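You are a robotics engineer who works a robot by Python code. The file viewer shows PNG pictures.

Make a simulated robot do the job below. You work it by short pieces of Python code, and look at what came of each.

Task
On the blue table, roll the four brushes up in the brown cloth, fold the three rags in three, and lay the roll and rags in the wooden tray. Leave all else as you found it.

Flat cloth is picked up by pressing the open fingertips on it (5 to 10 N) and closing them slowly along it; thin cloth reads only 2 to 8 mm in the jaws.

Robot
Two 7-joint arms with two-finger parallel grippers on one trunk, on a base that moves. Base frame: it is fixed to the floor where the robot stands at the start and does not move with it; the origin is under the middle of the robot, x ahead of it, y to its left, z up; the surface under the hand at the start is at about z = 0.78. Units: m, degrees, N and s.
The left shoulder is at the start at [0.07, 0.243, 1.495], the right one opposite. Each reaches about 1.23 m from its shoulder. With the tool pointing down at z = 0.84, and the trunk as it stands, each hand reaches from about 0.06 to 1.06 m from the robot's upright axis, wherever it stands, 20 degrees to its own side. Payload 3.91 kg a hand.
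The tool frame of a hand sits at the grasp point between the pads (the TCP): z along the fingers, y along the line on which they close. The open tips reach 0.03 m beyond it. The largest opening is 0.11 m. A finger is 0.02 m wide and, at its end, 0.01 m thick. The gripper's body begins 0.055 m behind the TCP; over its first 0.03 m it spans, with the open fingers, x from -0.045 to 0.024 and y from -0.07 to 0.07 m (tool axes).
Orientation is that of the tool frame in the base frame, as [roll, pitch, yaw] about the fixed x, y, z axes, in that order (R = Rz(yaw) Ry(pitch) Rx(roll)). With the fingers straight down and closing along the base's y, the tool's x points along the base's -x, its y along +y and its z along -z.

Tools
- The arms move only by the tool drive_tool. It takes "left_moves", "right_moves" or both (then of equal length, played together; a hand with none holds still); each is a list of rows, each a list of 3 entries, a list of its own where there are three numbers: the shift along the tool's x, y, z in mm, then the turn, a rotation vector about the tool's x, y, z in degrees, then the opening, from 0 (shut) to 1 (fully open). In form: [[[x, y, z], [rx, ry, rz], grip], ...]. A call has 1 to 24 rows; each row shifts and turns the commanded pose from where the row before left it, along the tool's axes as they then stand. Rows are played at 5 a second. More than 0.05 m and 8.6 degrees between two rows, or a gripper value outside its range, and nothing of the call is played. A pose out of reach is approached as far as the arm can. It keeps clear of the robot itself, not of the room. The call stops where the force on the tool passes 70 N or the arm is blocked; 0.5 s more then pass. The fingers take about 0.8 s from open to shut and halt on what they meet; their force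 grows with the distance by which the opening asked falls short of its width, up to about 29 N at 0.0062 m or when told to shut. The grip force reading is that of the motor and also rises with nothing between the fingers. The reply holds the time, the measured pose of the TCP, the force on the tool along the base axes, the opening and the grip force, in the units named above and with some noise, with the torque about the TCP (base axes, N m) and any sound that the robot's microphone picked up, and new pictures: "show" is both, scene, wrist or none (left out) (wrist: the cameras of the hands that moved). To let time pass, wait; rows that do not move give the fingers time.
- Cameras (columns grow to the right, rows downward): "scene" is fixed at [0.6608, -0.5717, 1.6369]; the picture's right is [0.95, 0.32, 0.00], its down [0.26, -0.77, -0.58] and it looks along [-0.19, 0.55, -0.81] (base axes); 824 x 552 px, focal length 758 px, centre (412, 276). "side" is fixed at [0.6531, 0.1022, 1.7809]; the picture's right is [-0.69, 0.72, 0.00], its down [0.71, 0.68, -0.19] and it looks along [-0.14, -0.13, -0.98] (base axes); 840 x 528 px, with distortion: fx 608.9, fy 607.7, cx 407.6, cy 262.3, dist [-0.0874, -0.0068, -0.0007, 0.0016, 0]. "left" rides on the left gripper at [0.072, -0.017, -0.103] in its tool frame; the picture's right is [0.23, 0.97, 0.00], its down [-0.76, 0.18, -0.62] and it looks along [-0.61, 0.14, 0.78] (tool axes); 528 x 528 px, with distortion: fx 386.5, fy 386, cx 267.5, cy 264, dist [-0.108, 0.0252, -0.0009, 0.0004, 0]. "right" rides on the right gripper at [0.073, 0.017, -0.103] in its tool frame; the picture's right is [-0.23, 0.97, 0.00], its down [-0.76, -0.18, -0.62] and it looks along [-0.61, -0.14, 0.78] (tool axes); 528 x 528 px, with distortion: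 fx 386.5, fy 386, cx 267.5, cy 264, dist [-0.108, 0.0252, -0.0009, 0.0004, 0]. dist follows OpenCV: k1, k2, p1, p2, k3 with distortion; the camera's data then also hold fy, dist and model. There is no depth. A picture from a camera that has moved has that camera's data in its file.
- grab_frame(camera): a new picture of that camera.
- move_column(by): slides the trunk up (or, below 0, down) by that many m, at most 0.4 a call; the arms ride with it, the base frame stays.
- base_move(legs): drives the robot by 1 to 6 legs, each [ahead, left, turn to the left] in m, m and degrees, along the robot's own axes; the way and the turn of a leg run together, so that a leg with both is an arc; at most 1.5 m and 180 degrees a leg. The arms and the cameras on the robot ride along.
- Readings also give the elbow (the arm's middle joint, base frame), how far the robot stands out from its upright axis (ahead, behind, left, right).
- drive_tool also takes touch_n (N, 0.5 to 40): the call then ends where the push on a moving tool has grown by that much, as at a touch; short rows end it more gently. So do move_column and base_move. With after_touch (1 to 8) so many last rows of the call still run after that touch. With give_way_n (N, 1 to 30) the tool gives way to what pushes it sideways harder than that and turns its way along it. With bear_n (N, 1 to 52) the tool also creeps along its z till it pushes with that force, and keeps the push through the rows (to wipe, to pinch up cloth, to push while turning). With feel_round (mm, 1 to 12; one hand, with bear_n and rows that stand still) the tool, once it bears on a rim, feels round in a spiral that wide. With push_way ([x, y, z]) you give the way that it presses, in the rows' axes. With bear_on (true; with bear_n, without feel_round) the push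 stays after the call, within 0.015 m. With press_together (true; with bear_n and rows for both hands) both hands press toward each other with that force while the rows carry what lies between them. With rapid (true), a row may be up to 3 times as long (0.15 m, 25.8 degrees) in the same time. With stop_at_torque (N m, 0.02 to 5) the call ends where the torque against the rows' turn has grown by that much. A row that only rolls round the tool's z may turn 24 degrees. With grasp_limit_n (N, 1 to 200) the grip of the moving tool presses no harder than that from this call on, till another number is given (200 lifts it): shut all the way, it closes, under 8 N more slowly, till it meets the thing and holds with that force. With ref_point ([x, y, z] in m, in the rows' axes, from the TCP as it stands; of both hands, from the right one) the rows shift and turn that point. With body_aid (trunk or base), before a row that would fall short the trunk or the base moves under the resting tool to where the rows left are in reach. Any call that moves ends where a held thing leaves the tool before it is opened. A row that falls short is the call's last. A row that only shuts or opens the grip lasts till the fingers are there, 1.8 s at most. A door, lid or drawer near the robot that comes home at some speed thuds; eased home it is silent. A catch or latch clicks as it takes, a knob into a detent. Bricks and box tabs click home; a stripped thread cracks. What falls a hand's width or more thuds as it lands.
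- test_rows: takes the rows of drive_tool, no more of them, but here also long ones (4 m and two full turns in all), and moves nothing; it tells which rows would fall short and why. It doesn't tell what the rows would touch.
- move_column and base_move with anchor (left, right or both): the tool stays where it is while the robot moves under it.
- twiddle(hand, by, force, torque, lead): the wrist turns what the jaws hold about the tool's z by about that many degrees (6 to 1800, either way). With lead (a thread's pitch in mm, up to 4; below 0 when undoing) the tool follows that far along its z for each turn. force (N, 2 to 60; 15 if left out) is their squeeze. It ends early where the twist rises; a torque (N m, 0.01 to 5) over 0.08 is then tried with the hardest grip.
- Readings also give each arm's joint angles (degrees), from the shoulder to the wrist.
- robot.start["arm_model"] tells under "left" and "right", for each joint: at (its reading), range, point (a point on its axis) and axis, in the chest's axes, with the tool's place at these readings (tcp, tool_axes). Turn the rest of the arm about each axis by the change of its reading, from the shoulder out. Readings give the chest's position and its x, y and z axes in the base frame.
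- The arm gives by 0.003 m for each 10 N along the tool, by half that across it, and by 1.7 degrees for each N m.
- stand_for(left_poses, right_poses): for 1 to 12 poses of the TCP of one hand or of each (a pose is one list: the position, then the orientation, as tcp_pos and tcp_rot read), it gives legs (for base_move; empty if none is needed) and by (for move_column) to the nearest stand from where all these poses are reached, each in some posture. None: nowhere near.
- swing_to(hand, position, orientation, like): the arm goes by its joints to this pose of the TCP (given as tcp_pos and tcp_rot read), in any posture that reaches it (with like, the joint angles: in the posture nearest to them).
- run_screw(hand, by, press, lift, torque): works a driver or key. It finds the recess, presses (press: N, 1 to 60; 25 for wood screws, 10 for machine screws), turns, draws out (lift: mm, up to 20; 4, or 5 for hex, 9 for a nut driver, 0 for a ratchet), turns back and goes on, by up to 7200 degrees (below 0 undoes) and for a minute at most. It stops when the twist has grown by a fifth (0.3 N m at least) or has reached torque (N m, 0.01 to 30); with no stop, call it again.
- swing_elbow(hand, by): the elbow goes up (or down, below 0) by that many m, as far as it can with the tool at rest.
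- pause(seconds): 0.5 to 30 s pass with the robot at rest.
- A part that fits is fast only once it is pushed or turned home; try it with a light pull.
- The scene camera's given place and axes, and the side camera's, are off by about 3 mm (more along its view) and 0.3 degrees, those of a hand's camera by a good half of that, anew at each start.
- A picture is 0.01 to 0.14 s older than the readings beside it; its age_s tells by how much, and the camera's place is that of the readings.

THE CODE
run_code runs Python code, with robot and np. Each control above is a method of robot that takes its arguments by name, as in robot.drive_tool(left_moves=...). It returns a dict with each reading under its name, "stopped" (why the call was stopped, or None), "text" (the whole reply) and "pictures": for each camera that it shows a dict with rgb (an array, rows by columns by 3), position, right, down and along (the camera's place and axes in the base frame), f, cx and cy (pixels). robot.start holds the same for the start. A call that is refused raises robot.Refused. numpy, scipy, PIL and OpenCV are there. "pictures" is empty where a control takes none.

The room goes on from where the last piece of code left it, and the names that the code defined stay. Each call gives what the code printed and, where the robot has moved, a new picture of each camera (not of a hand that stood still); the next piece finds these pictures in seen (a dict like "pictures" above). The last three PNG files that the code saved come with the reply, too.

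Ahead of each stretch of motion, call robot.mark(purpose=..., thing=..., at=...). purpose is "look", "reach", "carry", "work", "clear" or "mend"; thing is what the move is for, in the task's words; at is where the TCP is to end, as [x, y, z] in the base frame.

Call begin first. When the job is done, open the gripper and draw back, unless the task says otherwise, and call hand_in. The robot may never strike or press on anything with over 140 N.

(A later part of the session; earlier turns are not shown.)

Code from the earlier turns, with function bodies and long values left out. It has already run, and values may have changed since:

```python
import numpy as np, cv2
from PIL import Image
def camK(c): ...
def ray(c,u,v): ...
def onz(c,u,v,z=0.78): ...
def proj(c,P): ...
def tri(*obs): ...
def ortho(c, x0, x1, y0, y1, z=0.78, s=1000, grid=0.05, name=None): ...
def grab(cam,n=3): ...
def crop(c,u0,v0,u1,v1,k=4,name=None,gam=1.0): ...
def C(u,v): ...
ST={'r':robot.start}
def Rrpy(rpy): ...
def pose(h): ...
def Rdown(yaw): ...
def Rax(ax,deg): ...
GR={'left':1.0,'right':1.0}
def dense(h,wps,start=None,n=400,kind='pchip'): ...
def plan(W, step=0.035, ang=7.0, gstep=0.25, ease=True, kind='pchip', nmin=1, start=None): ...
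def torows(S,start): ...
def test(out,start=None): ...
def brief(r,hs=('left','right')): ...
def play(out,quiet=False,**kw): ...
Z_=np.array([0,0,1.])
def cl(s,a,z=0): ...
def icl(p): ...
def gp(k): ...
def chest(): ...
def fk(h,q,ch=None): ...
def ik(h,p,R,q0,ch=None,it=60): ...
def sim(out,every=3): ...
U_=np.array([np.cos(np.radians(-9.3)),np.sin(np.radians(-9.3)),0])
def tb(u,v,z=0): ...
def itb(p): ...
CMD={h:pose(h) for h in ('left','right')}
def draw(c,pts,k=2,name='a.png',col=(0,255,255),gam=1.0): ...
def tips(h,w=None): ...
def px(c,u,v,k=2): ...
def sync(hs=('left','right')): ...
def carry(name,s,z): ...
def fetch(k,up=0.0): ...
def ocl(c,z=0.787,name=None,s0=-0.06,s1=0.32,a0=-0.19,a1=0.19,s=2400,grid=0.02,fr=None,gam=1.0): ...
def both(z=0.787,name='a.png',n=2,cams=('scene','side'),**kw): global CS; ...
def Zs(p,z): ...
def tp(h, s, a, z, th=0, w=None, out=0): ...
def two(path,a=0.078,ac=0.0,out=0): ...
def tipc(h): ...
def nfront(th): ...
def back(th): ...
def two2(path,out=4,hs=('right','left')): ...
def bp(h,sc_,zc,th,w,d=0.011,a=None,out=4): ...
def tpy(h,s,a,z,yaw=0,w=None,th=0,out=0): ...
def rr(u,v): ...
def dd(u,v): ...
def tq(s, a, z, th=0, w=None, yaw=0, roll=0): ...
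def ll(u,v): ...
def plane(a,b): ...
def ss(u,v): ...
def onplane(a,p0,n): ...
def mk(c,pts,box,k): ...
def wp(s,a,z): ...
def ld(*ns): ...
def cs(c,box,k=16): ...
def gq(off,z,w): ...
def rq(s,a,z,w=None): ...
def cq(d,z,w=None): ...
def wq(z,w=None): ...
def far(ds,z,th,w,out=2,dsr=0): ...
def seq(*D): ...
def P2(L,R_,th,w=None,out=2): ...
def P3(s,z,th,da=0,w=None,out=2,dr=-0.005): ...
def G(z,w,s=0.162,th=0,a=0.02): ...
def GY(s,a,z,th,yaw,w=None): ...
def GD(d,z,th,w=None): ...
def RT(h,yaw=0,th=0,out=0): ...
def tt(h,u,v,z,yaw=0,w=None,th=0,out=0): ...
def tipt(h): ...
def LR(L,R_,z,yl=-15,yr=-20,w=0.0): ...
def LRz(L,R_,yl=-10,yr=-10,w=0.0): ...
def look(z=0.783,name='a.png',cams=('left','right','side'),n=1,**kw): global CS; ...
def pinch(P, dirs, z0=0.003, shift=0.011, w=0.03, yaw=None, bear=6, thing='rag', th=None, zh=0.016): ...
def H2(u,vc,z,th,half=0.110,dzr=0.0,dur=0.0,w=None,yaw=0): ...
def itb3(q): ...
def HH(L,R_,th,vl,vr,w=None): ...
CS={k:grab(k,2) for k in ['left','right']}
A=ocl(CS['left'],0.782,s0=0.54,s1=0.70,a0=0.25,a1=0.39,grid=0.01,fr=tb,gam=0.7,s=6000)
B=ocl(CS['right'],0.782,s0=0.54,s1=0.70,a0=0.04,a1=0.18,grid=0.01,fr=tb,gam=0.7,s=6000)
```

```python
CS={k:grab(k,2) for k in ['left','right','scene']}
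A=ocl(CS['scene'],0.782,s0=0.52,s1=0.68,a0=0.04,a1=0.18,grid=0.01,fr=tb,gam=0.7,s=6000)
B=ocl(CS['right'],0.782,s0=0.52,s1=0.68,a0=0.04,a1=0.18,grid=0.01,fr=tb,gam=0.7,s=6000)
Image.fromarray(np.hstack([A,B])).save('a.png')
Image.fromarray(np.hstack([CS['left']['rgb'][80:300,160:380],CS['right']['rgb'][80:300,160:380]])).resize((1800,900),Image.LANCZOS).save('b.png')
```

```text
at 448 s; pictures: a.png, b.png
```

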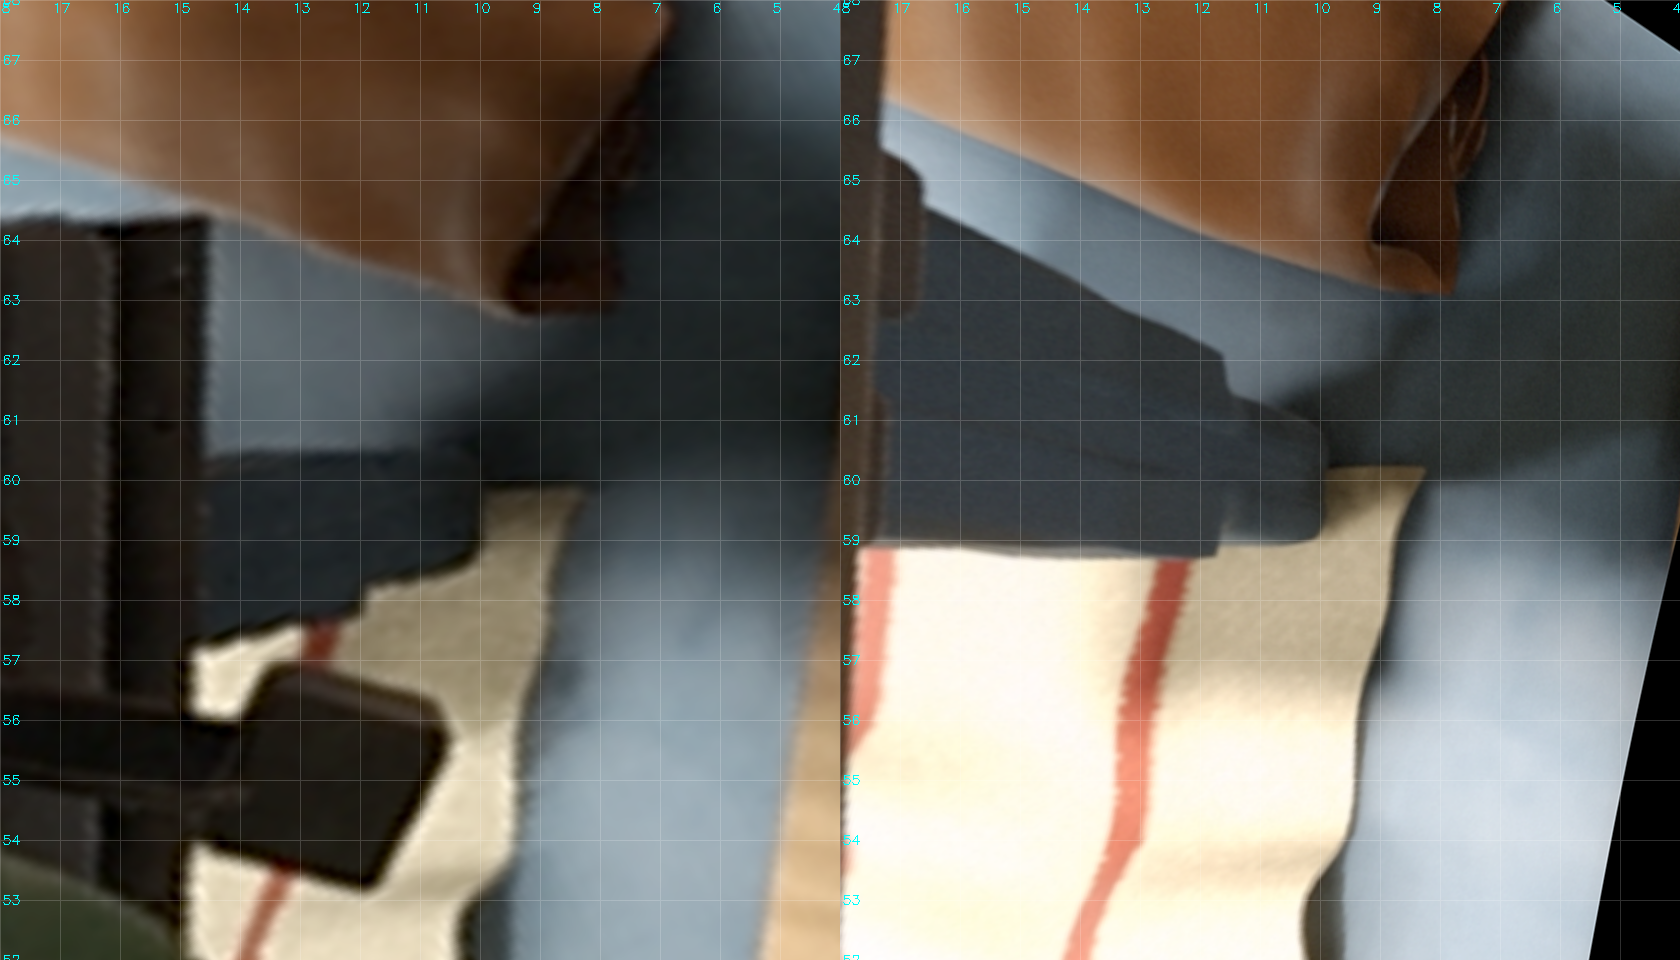

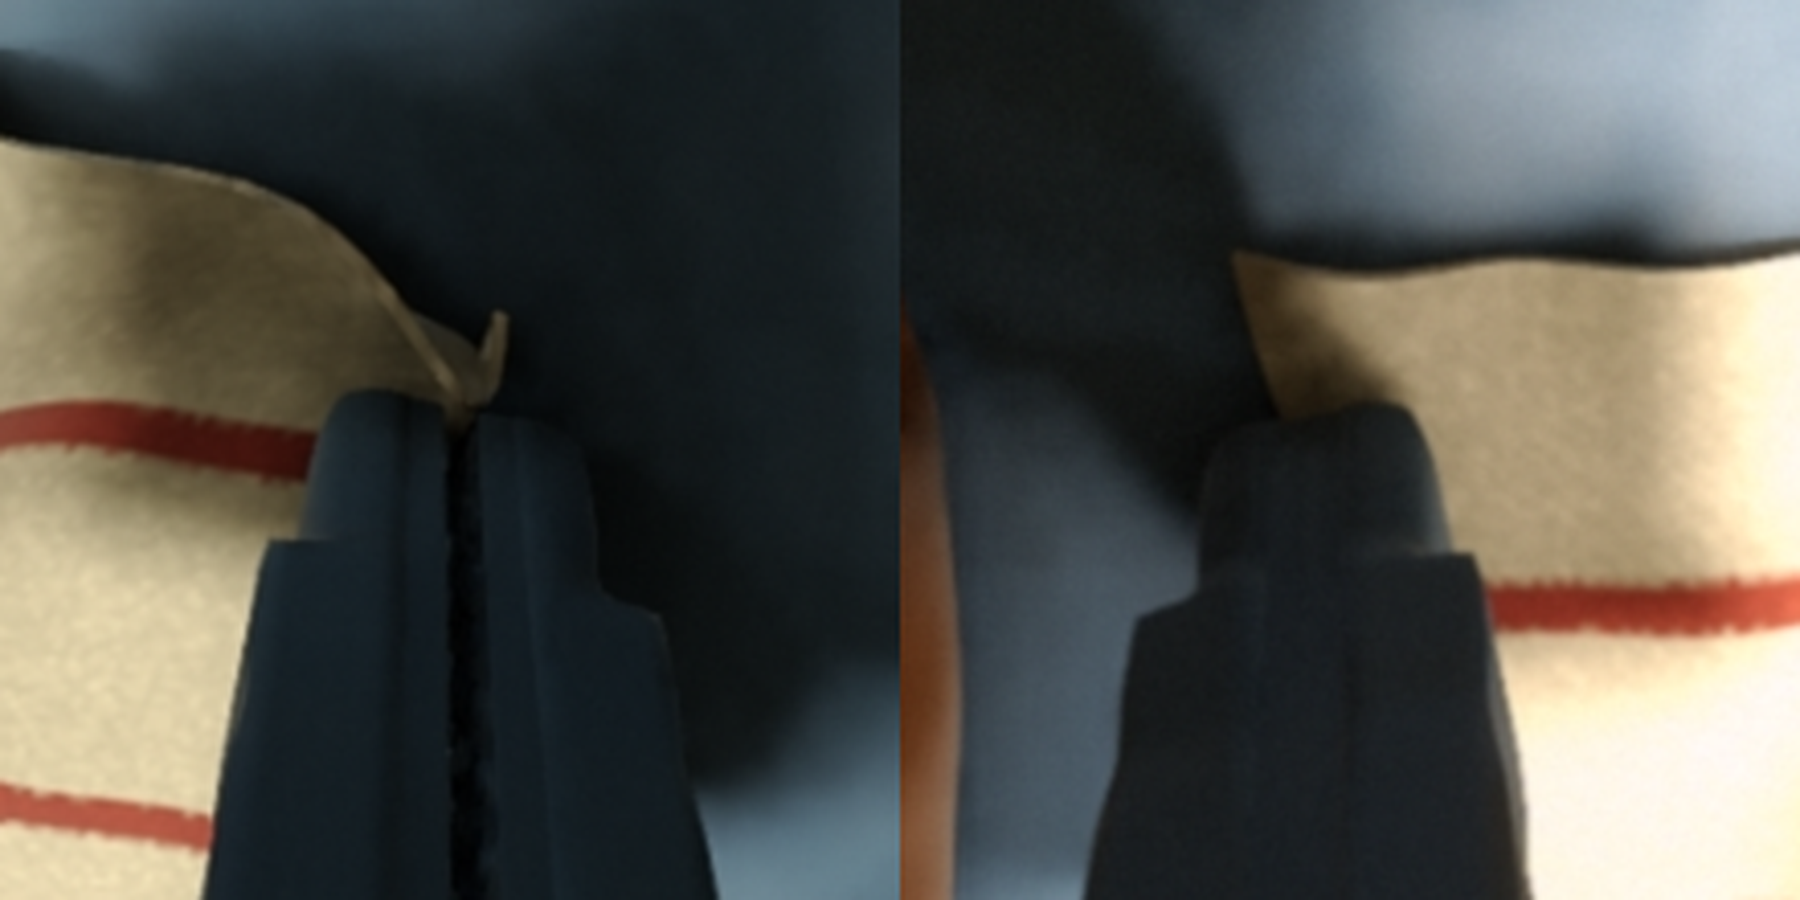

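```python
sync(('right',))
W={'right':[tt('right',0.595,0.108,0.009,th=2,w=0.004),tt('right',0.586,0.108,0.011,th=0,w=0.022),tt('right',0.585,0.108,0.003,th=0,w=0.023)]}
robot.mark(purpose='mend',thing='beige rag',at=list(W['right'][-1][0]))
r=play(plan(W,step=0.012,gstep=0.12),quiet=True)
sync(('right',))
r=play(plan({'right':[(CMD['right'][0],None,0.0)]},ease=False,nmin=8),bear_n=7)
print(tipt('right')); CMD['right']=(CMD['right'][0]-0.0025*Z_,CMD['right'][1])
```

```text
err right [ 0.4  0.2 -0.2] 0.14
t 452.6 stopped: None
  right pos [0.5944, 0.0119, 0.8114] rot [179.9, 0.2, -99.5] F [-0.5, 0.1, 7.2] w 0.0 gf 23.2 elb [0.261, -0.344, 1.133] q [31.5, 40.6, -70.8, 102.8, 43.4, -78.1, -29.9]
  > right joints allow a turn about the tool's z of: [260.0, -170.0]
[0.5846 0.1079 0.0014]
at 453 s; pictures: scene, right, side
```

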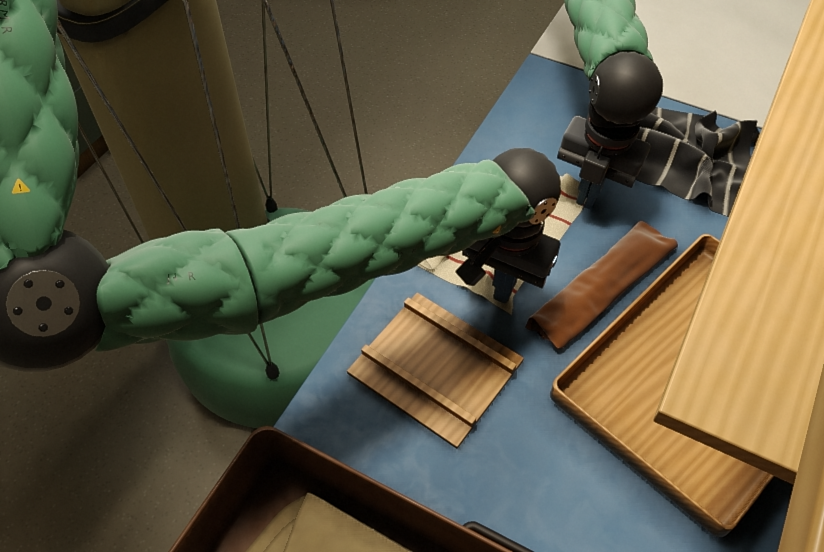

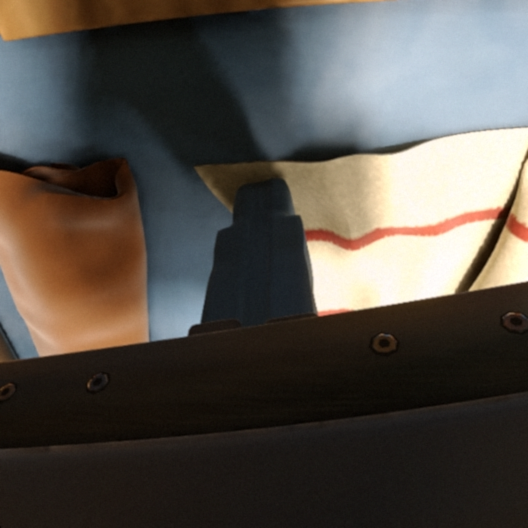

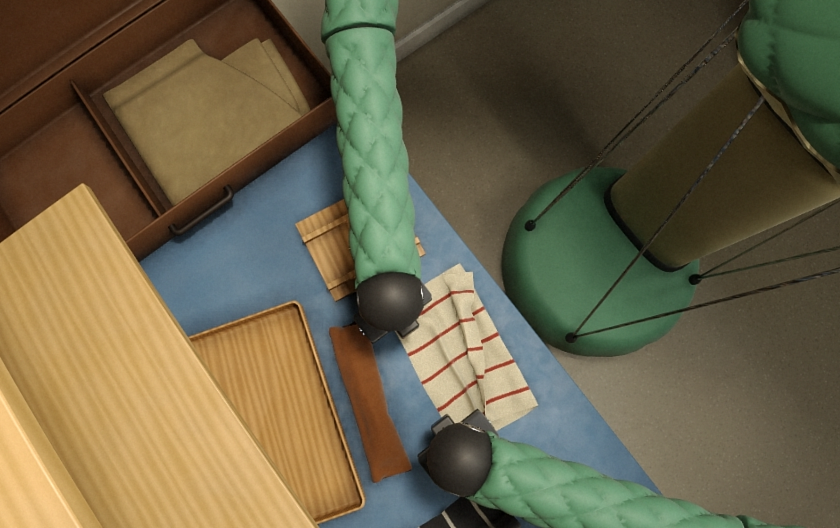

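```python
CS={k:grab(k,2) for k in ['right','scene']}
A=ocl(CS['scene'],0.782,s0=0.50,s1=0.66,a0=0.04,a1=0.18,grid=0.01,fr=tb,gam=0.7,s=6000)
B=ocl(CS['right'],0.782,s0=0.50,s1=0.66,a0=0.04,a1=0.18,grid=0.01,fr=tb,gam=0.7,s=6000)
Image.fromarray(np.hstack([A,B])).save('a.png')
am=robot.start['arm_model']
for h in am:
    print(h,[ (j.get('range')) for j in am[h]['joints']] if 'joints' in am[h] else am[h].keys())
```

```text
left dict_keys(['at', 'range', 'point', 'axis', 'slides', 'tcp', 'tool_axes'])
right dict_keys(['at', 'range', 'point', 'axis', 'slides', 'tcp', 'tool_axes'])
at 453 s; pictures: a.png
```

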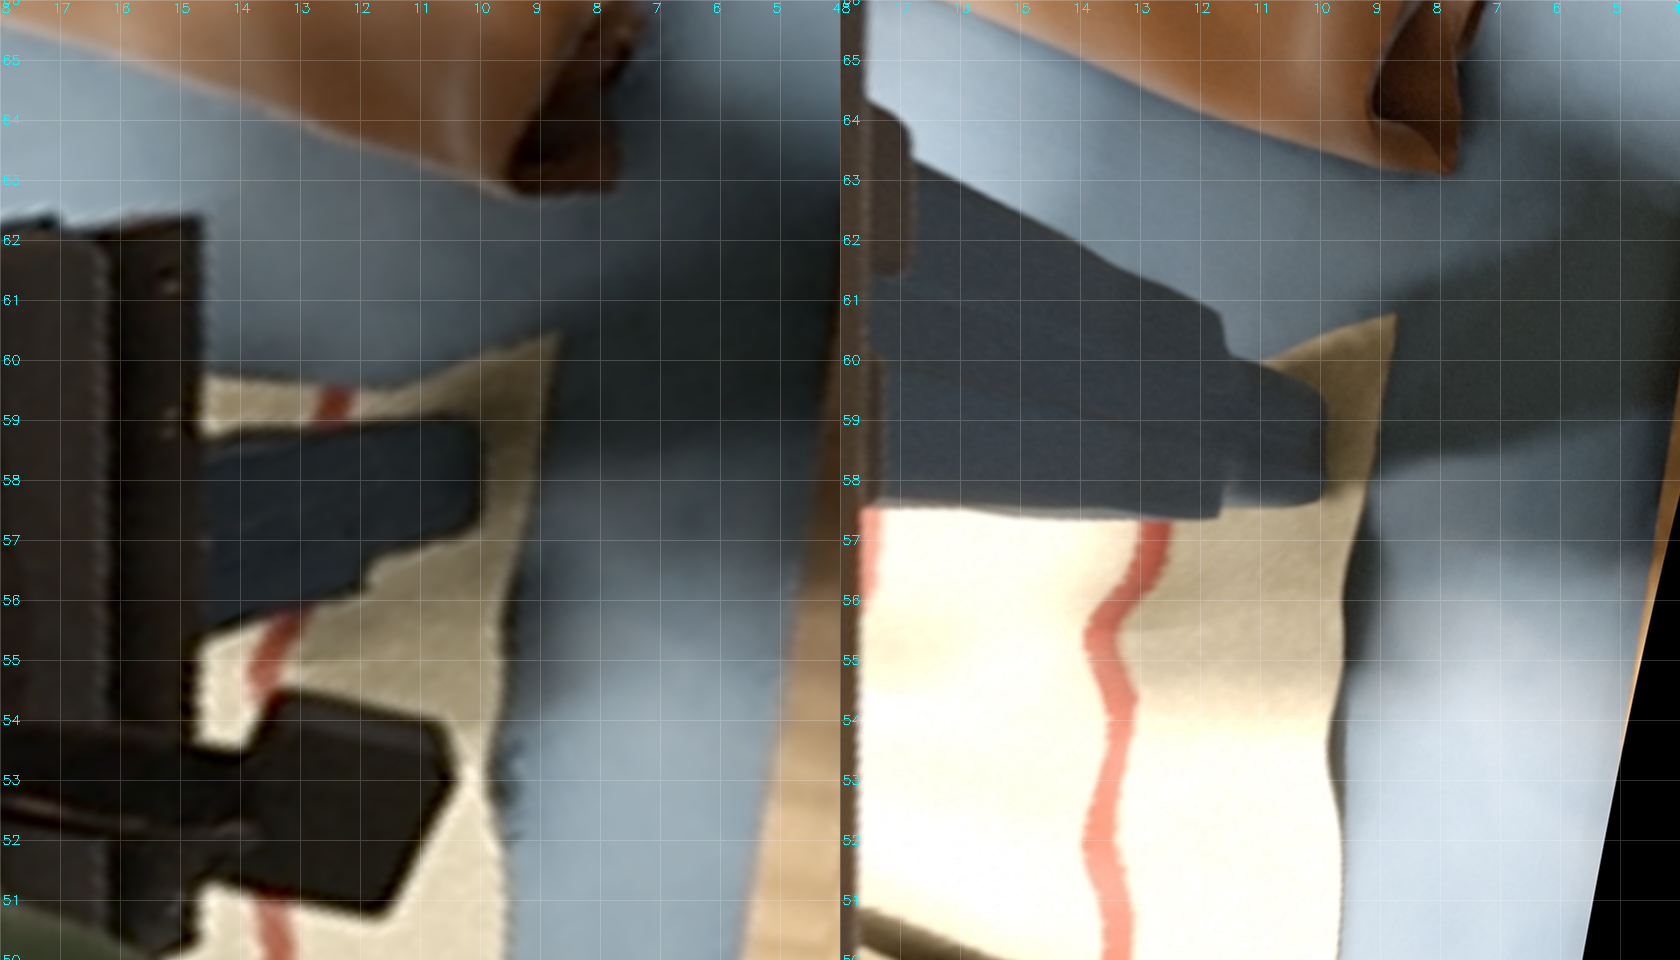

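```python
sync(('right',))
W={'right':[tt('right',0.582,0.112,0.012,th=0,w=0.004),tt('right',0.569,0.113,0.018,th=0,w=0.046),tt('right',0.567,0.113,0.003,th=0,w=0.048)]}
robot.mark(purpose='mend',thing='beige rag',at=list(W['right'][-1][0]))
r=play(plan(W,step=0.014,gstep=0.16),quiet=True)
sync(('right',))
r=play(plan({'right':[(CMD['right'][0],None,0.0)]},ease=False,nmin=9),bear_n=7)
print(tipt('right')); CMD['right']=(CMD['right'][0]-0.0025*Z_,CMD['right'][1])
print(am['left']['range'],am['right']['range'])
```

```text
err right [-0.3  0.6 -0.1] 0.45
t 458.5 stopped: None
  right pos [0.5774, 0.0203, 0.8114] rot [179.8, -0.2, -99.3] F [-0.3, -0.4, 6.5] w 0.0023 gf 23.7 elb [0.255, -0.345, 1.13] q [30.6, 40.8, -71.2, 104.5, 42.2, -79.0, -28.5]
  > right joints allow a turn about the tool's z of: [260.0, -180.0]
[0.5664 0.1132 0.0014]
[[-66.0, 170.0], [-23.0, 147.0], [-147.0, 147.0], [2.0, 144.0], [-164.0, 164.0], [-115.0, 115.0], [-172.0, 172.0]] [[-66.0, 170.0], [-23.0, 147.0], [-147.0, 147.0], [2.0, 144.0], [-164.0, 164.0], [-115.0, 115.0], [-172.0, 172.0]]
at 459 s; pictures: scene, right, side
```

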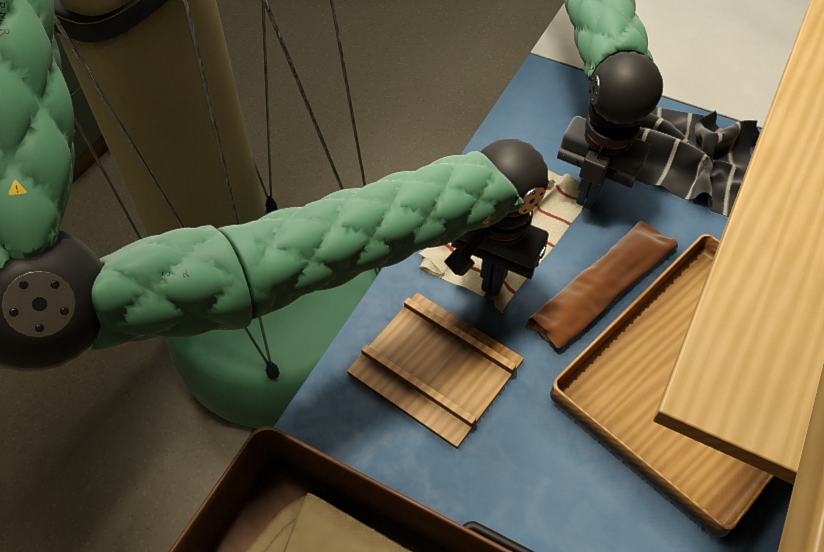

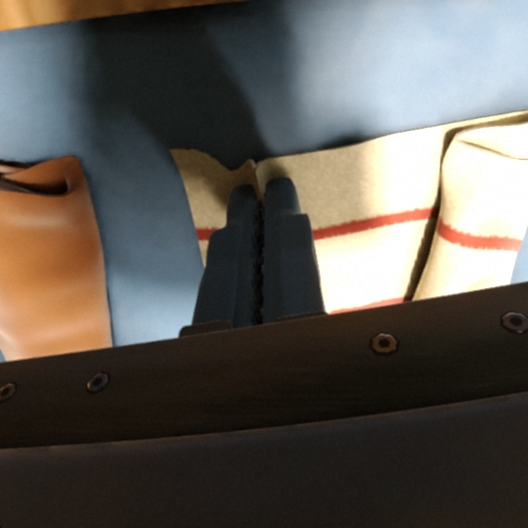

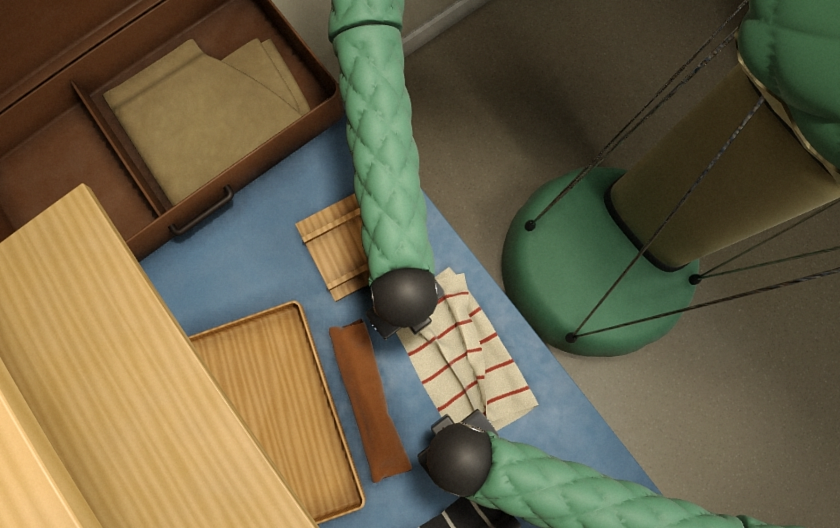

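```python
sync(('left',))
W=seq(HH((0.618,0.02),(0.563,0.016),0,0.325,0.114),
      HH((0.56,0.12),(0.535,0.088),0,0.342,0.128),
      HH((0.48,0.225),(0.475,0.182),0,0.358,0.142),
      HH((0.43,0.262),(0.43,0.218),0,0.362,0.145))
out=plan(W,step=0.03)
sim(out,5)
robot.mark(purpose='mend',thing='beige rag',at=list(W['left'][-1][0]))
r=play(out)
```

```text
left 0 elb [0.45  0.667 1.081] wr [0.665 0.22  1.016] q [ 31.  27. -66.  95.  40. -86. -32.] 0.0
left 5 elb [0.442 0.727 1.105] wr [0.597 0.252 1.138] q [ 31.  34. -63. 115.  43. -97. -24.] 0.0
left 10 elb [0.433 0.761 1.12 ] wr [0.509 0.282 1.244] q [  30.   38.  -61.  133.   47. -107.  -15.] 0.0
left 12 elb [0.428 0.765 1.12 ] wr [0.483 0.288 1.262] q [  29.   39.  -61.  137.   47. -109.  -13.] 0.0001
right 0 elb [ 0.256 -0.346  1.131] wr [0.575 0.021 1.012] q [ 31.  41. -71. 105.  43. -79. -29.] 0.0
right 5 elb [ 0.255 -0.364  1.15 ] wr [0.542 0.043 1.102] q [ 32.  43. -70. 117.  45. -88. -23.] 0.0
right 10 elb [ 0.249 -0.378  1.163] wr [0.472 0.069 1.2  ] q [ 33.  45. -68. 131.  47. -97. -14.] 0.0
right 12 elb [ 0.245 -0.381  1.164] wr [0.448 0.074 1.218] q [ 33.  46. -68. 135.  47. -99. -12.] 0.0001
  err left [ 0.8  0.6 -0.4] 0.42
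  err right [-0.4 -0.  -0.3] 0.14
t 461.6 stopped: None
  left pos [0.4836, 0.2884, 1.0716] rot [-179.6, 0.1, 80.6] F [-0.7, -0.4, 0.0] w 0.0012 gf 29.0 elb [0.476, 0.782, 1.173] q [39.1, 42.0, -71.3, 137.5, 51.7, -103.2, -6.0]
  right pos [0.4474, 0.0736, 1.0277] rot [-179.9, 0.1, -99.3] F [0.1, 0.6, -0.4] w 0.0023 gf 23.7 elb [0.242, -0.381, 1.163] q [31.9, 46.0, -68.4, 136.2, 46.2, -99.5, -11.1]
  > left joints allow a turn about the tool's z of: [180.0, -190.0]
  > right joints allow a turn about the tool's z of: [200.0, -200.0]
at 462 s; pictures: scene, right, left, side
```

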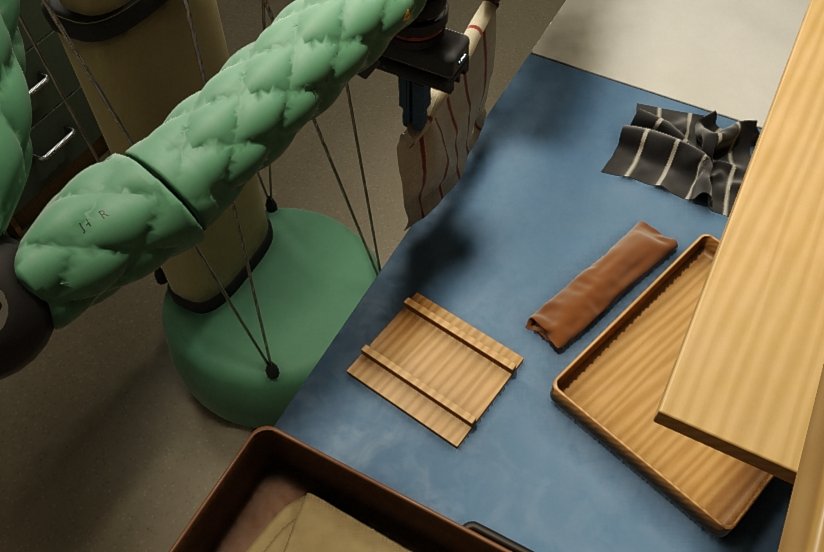

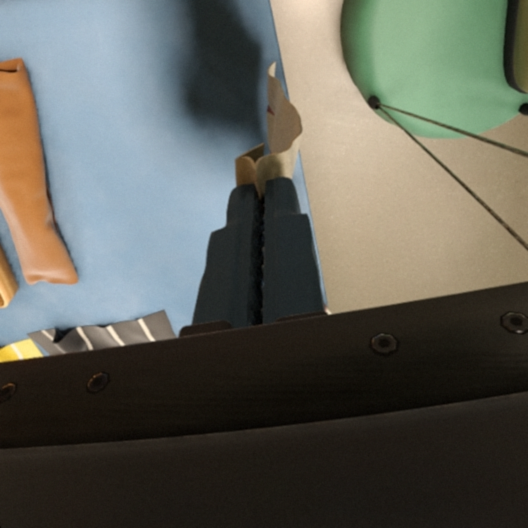

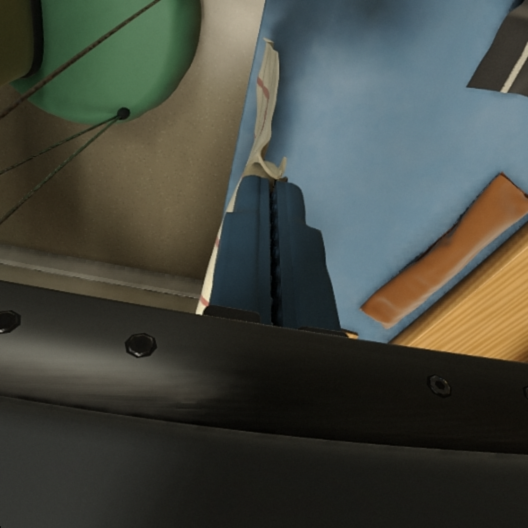

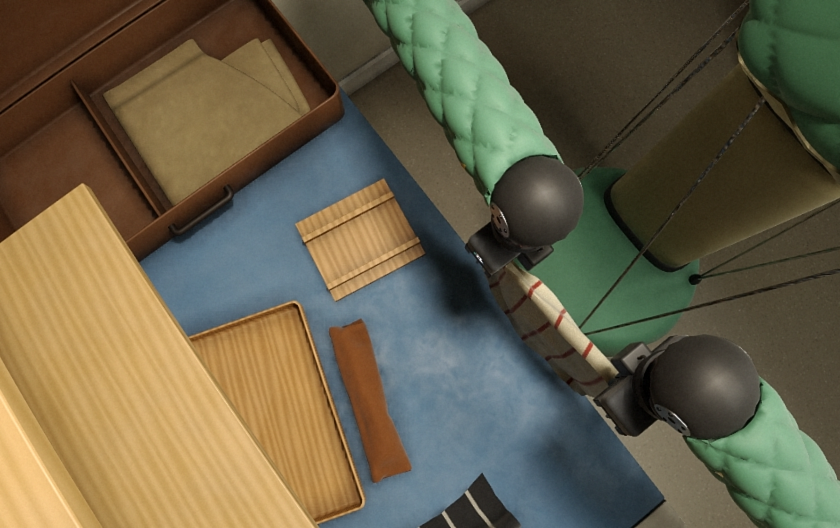

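```python
W=seq(HH((0.432,0.238),(0.432,0.194),0,0.362,0.145),
      HH((0.47,0.192),(0.468,0.148),-4,0.362,0.145),
      HH((0.555,0.108),(0.548,0.066),-14,0.362,0.145),
      HH((0.622,0.045),(0.592,0.030),-22,0.362,0.145),
      HH((0.646,0.008),(0.602,0.006),-18,0.362,0.145))
robot.mark(purpose='mend',thing='beige rag',at=list(W['left'][-1][0]))
r=play(plan(W,step=0.028),quiet=True)
W=seq(HH((0.650,0.010),(0.606,0.008),-16,0.362,0.145,w=0.030),
      HH((0.640,0.045),(0.600,0.045),-10,0.362,0.145,w=0.045),
      HH((0.55,0.065),(0.54,0.065),-2,0.362,0.145,w=0.05),
      HH((0.492,0.045),(0.492,0.045),0,0.362,0.145,w=0.05))
robot.mark(purpose='reach',thing='beige rag',at=list(W['left'][-1][0]))
r=play(plan(W,step=0.032,gstep=0.14))
look(0.782,'a.png',cams=('left','right','side'),s0=0.38,s1=0.70,a0=0.09,a1=0.42)
```

```text
err left [ 0.3  1.  -0. ] 0.22
  err right [-0.7 -0.5 -0.2] 0.25
t 468.8 stopped: None
  left pos [0.5443, 0.2787, 0.855] rot [-179.8, 0.0, 80.6] F [-0.6, -0.1, 0.5] w 0.0498 gf 0.1 elb [0.443, 0.765, 1.129] q [32.9, 39.2, -78.0, 114.2, 40.0, -84.0, -17.7]
  right pos [0.5083, 0.0631, 0.8548] rot [179.9, 0.2, -99.2] F [0.1, -0.4, -0.2] w 0.0497 gf 0.0 elb [0.237, -0.354, 1.13] q [29.1, 42.4, -73.5, 115.6, 39.3, -83.6, -20.3]
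  > left joints allow a turn about the tool's z of: [190.0, -250.0]
  > right joints allow a turn about the tool's z of: [250.0, -190.0]
at 469 s; pictures: scene, right, left, side, a.png
```

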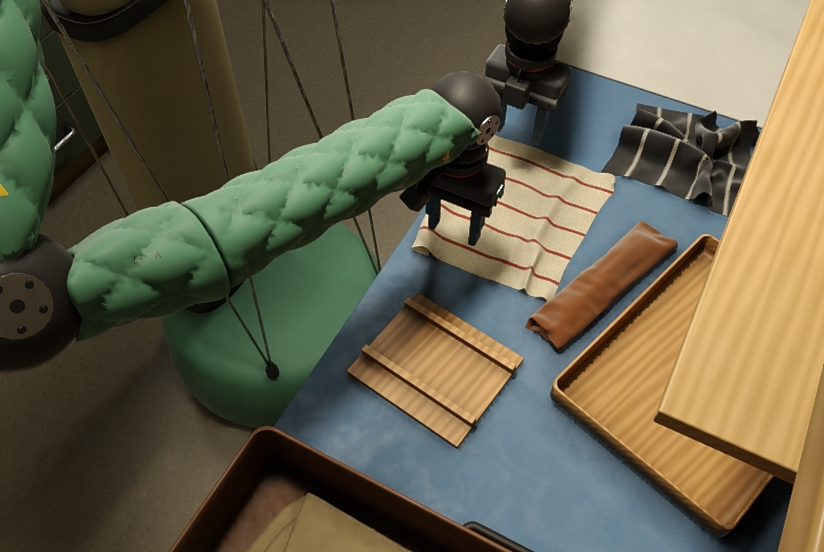

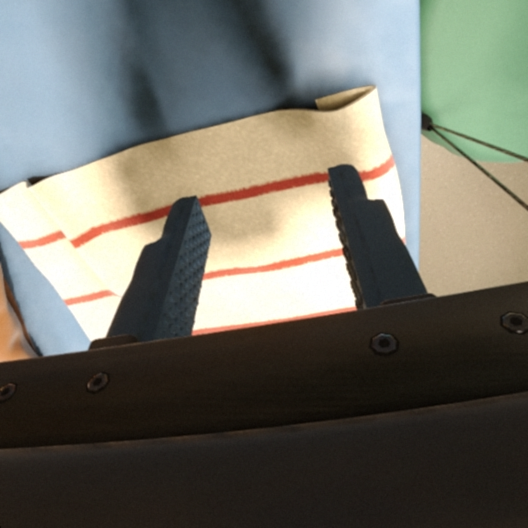

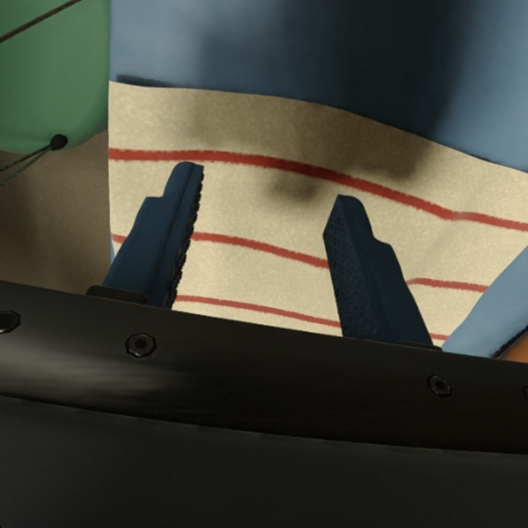

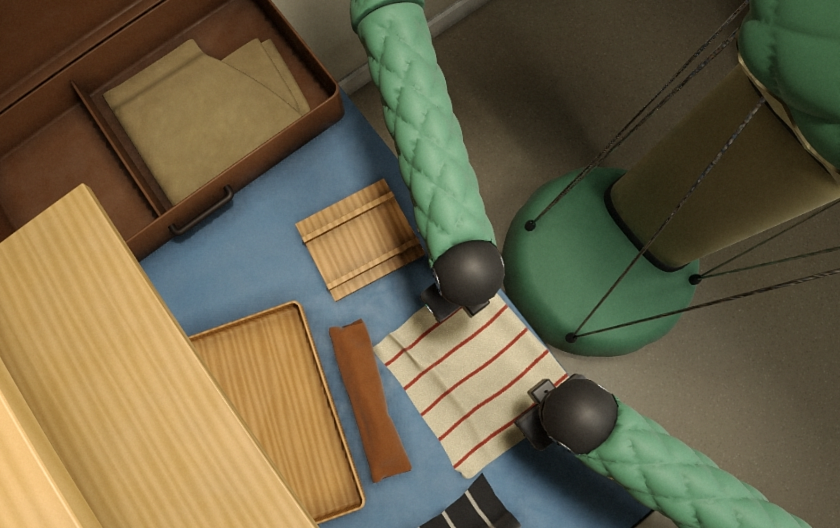

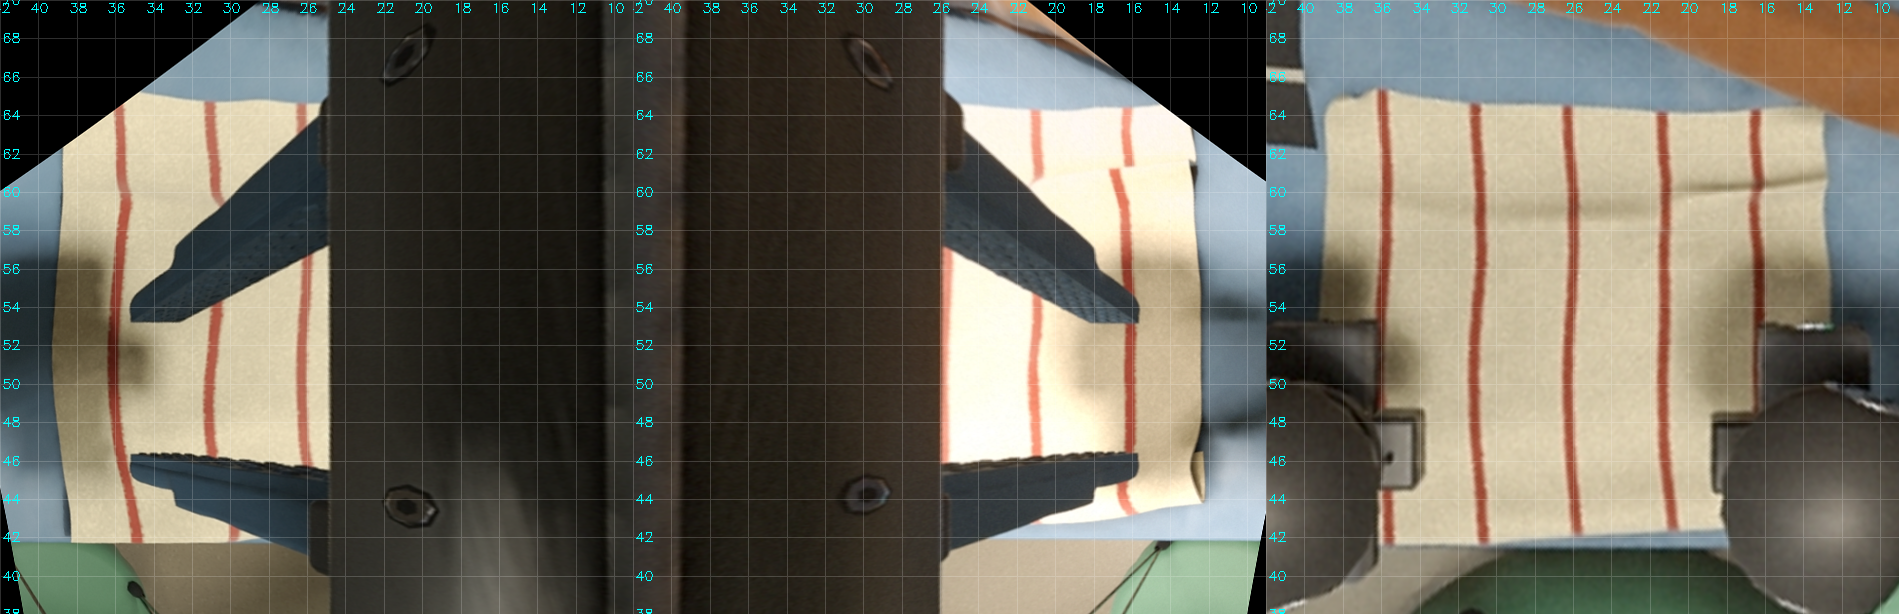

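```python
r=pinch({'left':(0.496,0.371),'right':(0.493,0.145)},{'left':0,'right':0},w=0.054,shift=0,bear=7,thing='beige rag',zh=0.018)
```

```text
err left [ 1.2 -0.1 -1.3] 0.1
  err right [ 0.3  0.4 -0.5] 0.1
t 474.5 stopped: None
  left pos [0.5504, 0.2862, 0.8114] rot [-179.8, 0.0, 80.6] F [0.2, -1.0, 7.8] w 0.0023 gf 22.8 elb [0.437, 0.761, 1.123] q [32.0, 38.6, -79.3, 109.4, 38.9, -79.7, -19.5]
  right pos [0.5097, 0.0633, 0.812] rot [-180.0, 0.2, -99.2] F [-0.5, 1.2, 6.4] w 0.0023 gf 26.3 elb [0.233, -0.342, 1.118] q [27.6, 41.0, -74.3, 110.8, 37.5, -80.0, -21.8]
  > left joints allow a turn about the tool's z of: [190.0, -250.0]
  > right joints allow a turn about the tool's z of: [250.0, -190.0]
left [0.4968 0.3714 0.0014]
right [0.4928 0.1449 0.002 ]
at 475 s; pictures: scene, right, left, side
```

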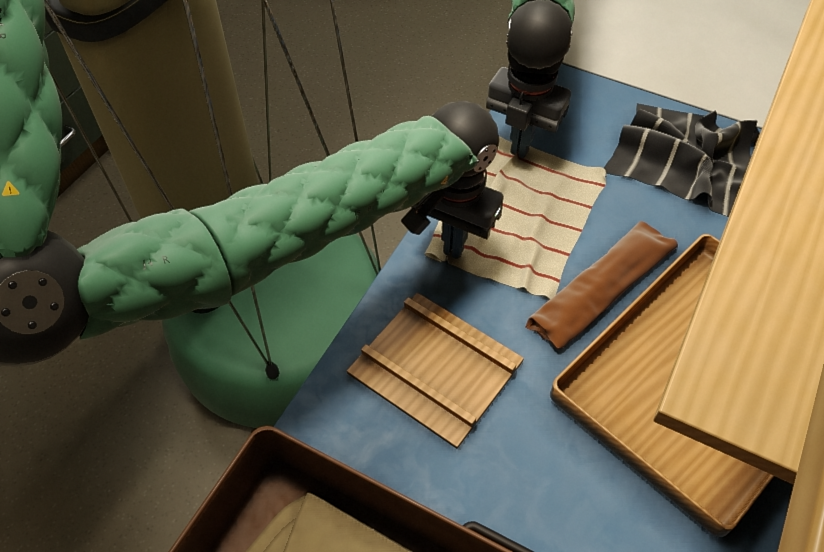

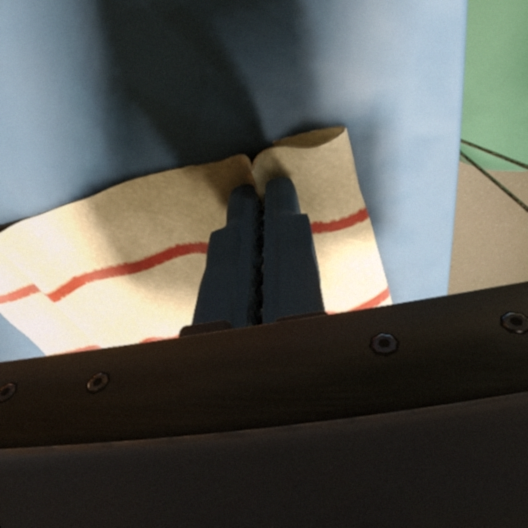

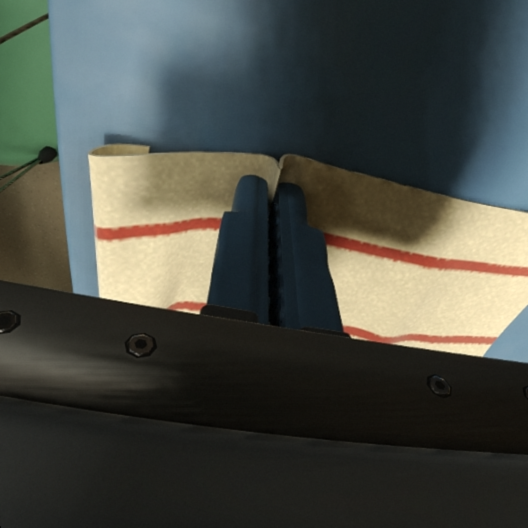

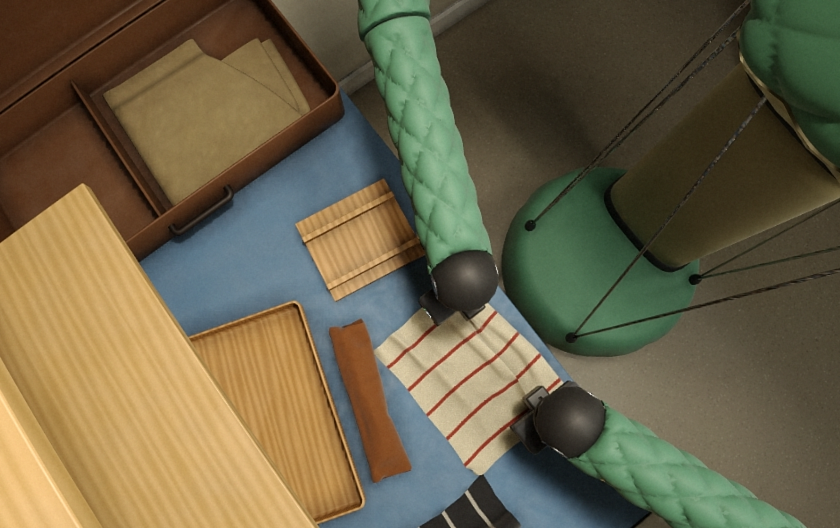

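```python
CS={k:grab(k,2) for k in ['left','right','side','scene']}
A=ocl(CS['left'],0.782,s0=0.40,s1=0.68,a0=0.32,a1=0.42,grid=0.01,fr=tb,gam=0.7,s=3800)
B=ocl(CS['right'],0.782,s0=0.40,s1=0.68,a0=0.09,a1=0.19,grid=0.01,fr=tb,gam=0.7,s=3800)
C=ocl(CS['side'],0.782,s0=0.40,s1=0.68,a0=0.11,a1=0.41,grid=0.01,fr=tb,gam=0.7,s=3800)
Image.fromarray(np.hstack([A,C,B])).save('a.png')
```

```text
at 475 s; pictures: a.png
```

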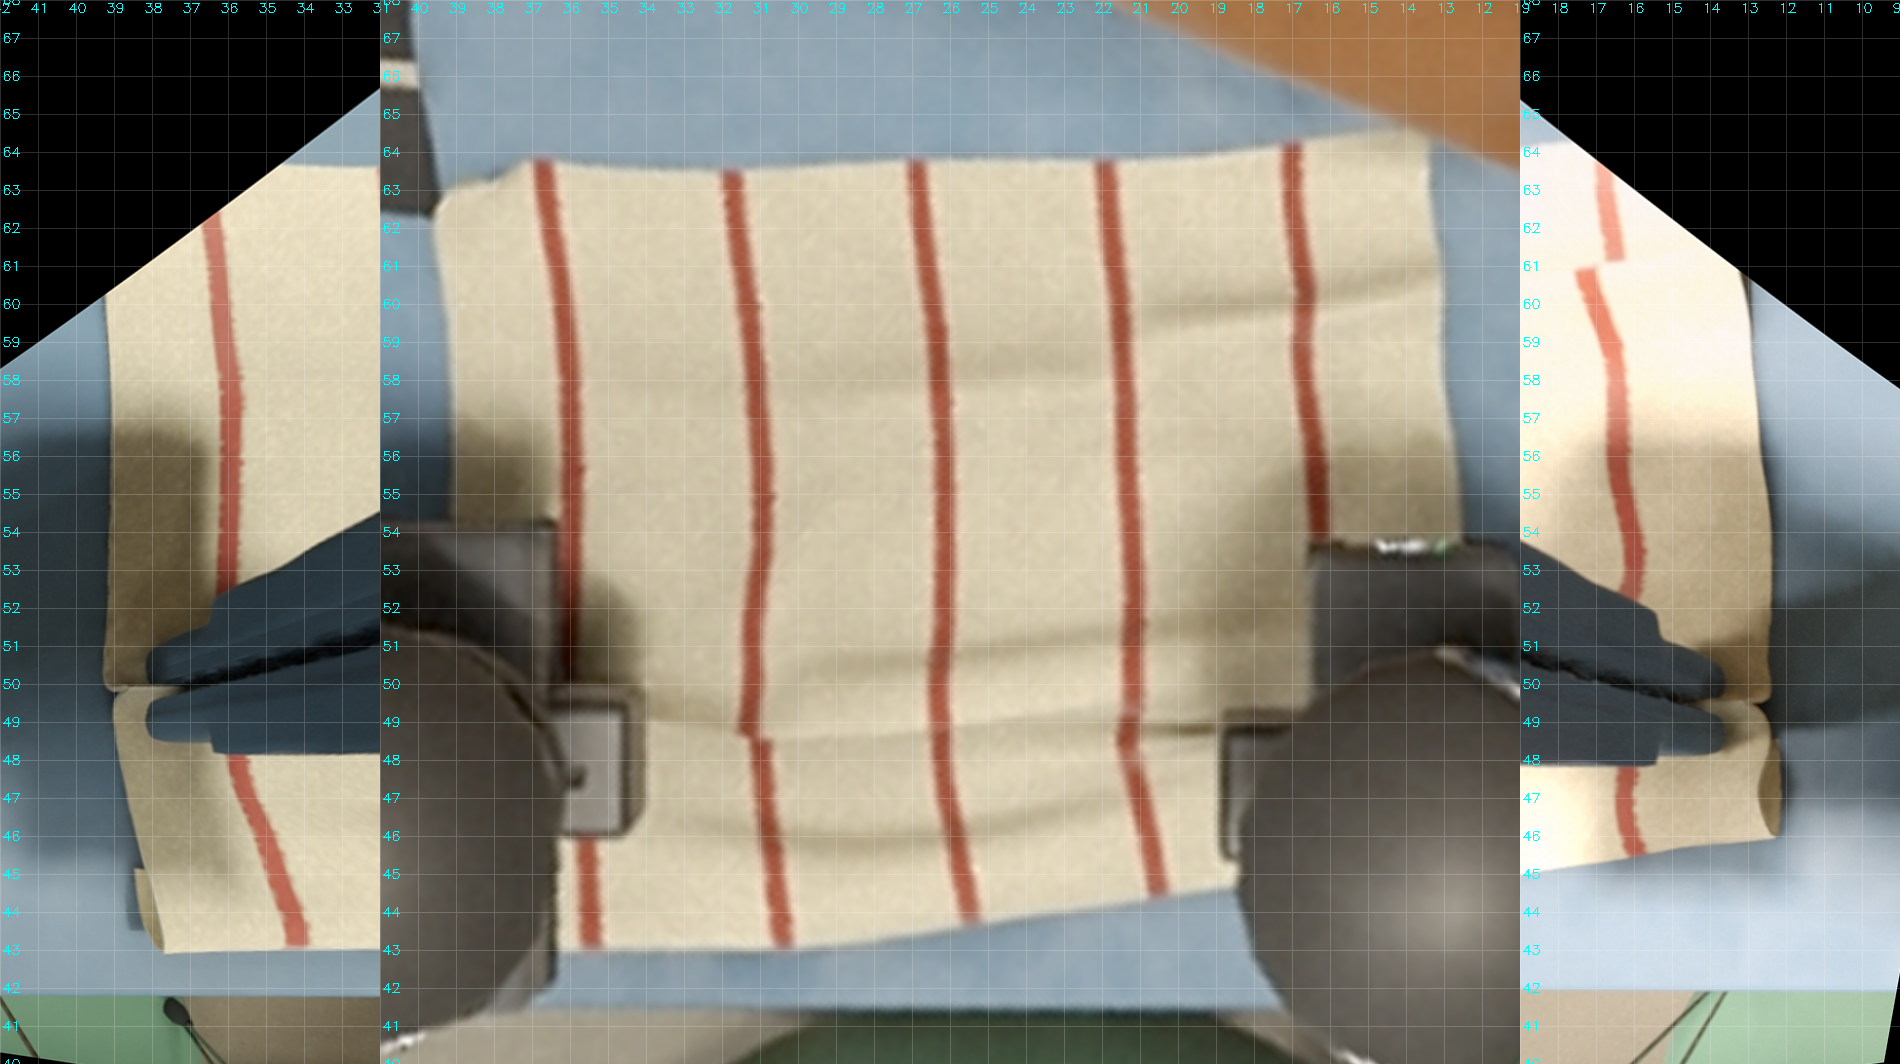

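```python
sync(('left',))
robot.mark(purpose='mend',thing='beige rag',at=list(tt('left',0.473,0.371,0.002)[0]))
r=play(plan({'left':[(CMD['left'][0]+0.0015*U_,None,0.046)]},ease=False,nmin=5),bear_n=4)
print(tipt('left'))
W={'left':[tt('left',0.496,0.371,0.011,w=0.046),tt('left',0.476,0.371,0.012,w=0.046)]}
r=play(plan(W,step=0.012))
CS={k:grab(k,2) for k in ['left','side']}
A=ocl(CS['left'],0.782,s0=0.40,s1=0.68,a0=0.30,a1=0.42,grid=0.01,fr=tb,gam=0.7,s=3800)
C=ocl(CS['side'],0.782,s0=0.40,s1=0.68,a0=0.11,a1=0.41,grid=0.01,fr=tb,gam=0.7,s=3800)
Image.fromarray(np.hstack([A,C])).save('a.png')
```

```text
err left [-0.9  0.2  0.1] 0.17
t 481.4 stopped: None
  left pos [0.551, 0.2862, 0.8115] rot [-179.7, -0.1, 80.5] F [-0.6, -0.7, 3.7] w 0.0461 gf 0.1 elb [0.437, 0.761, 1.123] q [32.0, 38.6, -79.3, 109.3, 38.9, -79.8, -19.6]
  > left joints allow a turn about the tool's z of: [190.0, -250.0]
[0.4973 0.3715 0.0015]
  err left [-0.9  0.3 -1.7] 0.3
t 483.1 stopped: None
  left pos [0.5288, 0.2895, 0.8203] rot [-179.8, 0.2, 80.8] F [-0.5, -0.3, 0.5] w 0.0464 gf 0.0 elb [0.429, 0.77, 1.123] q [31.0, 39.6, -79.5, 112.3, 37.8, -80.6, -17.7]
  > left joints allow a turn about the tool's z of: [190.0, -250.0]
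at 483 s; pictures: scene, left, side, a.png
```

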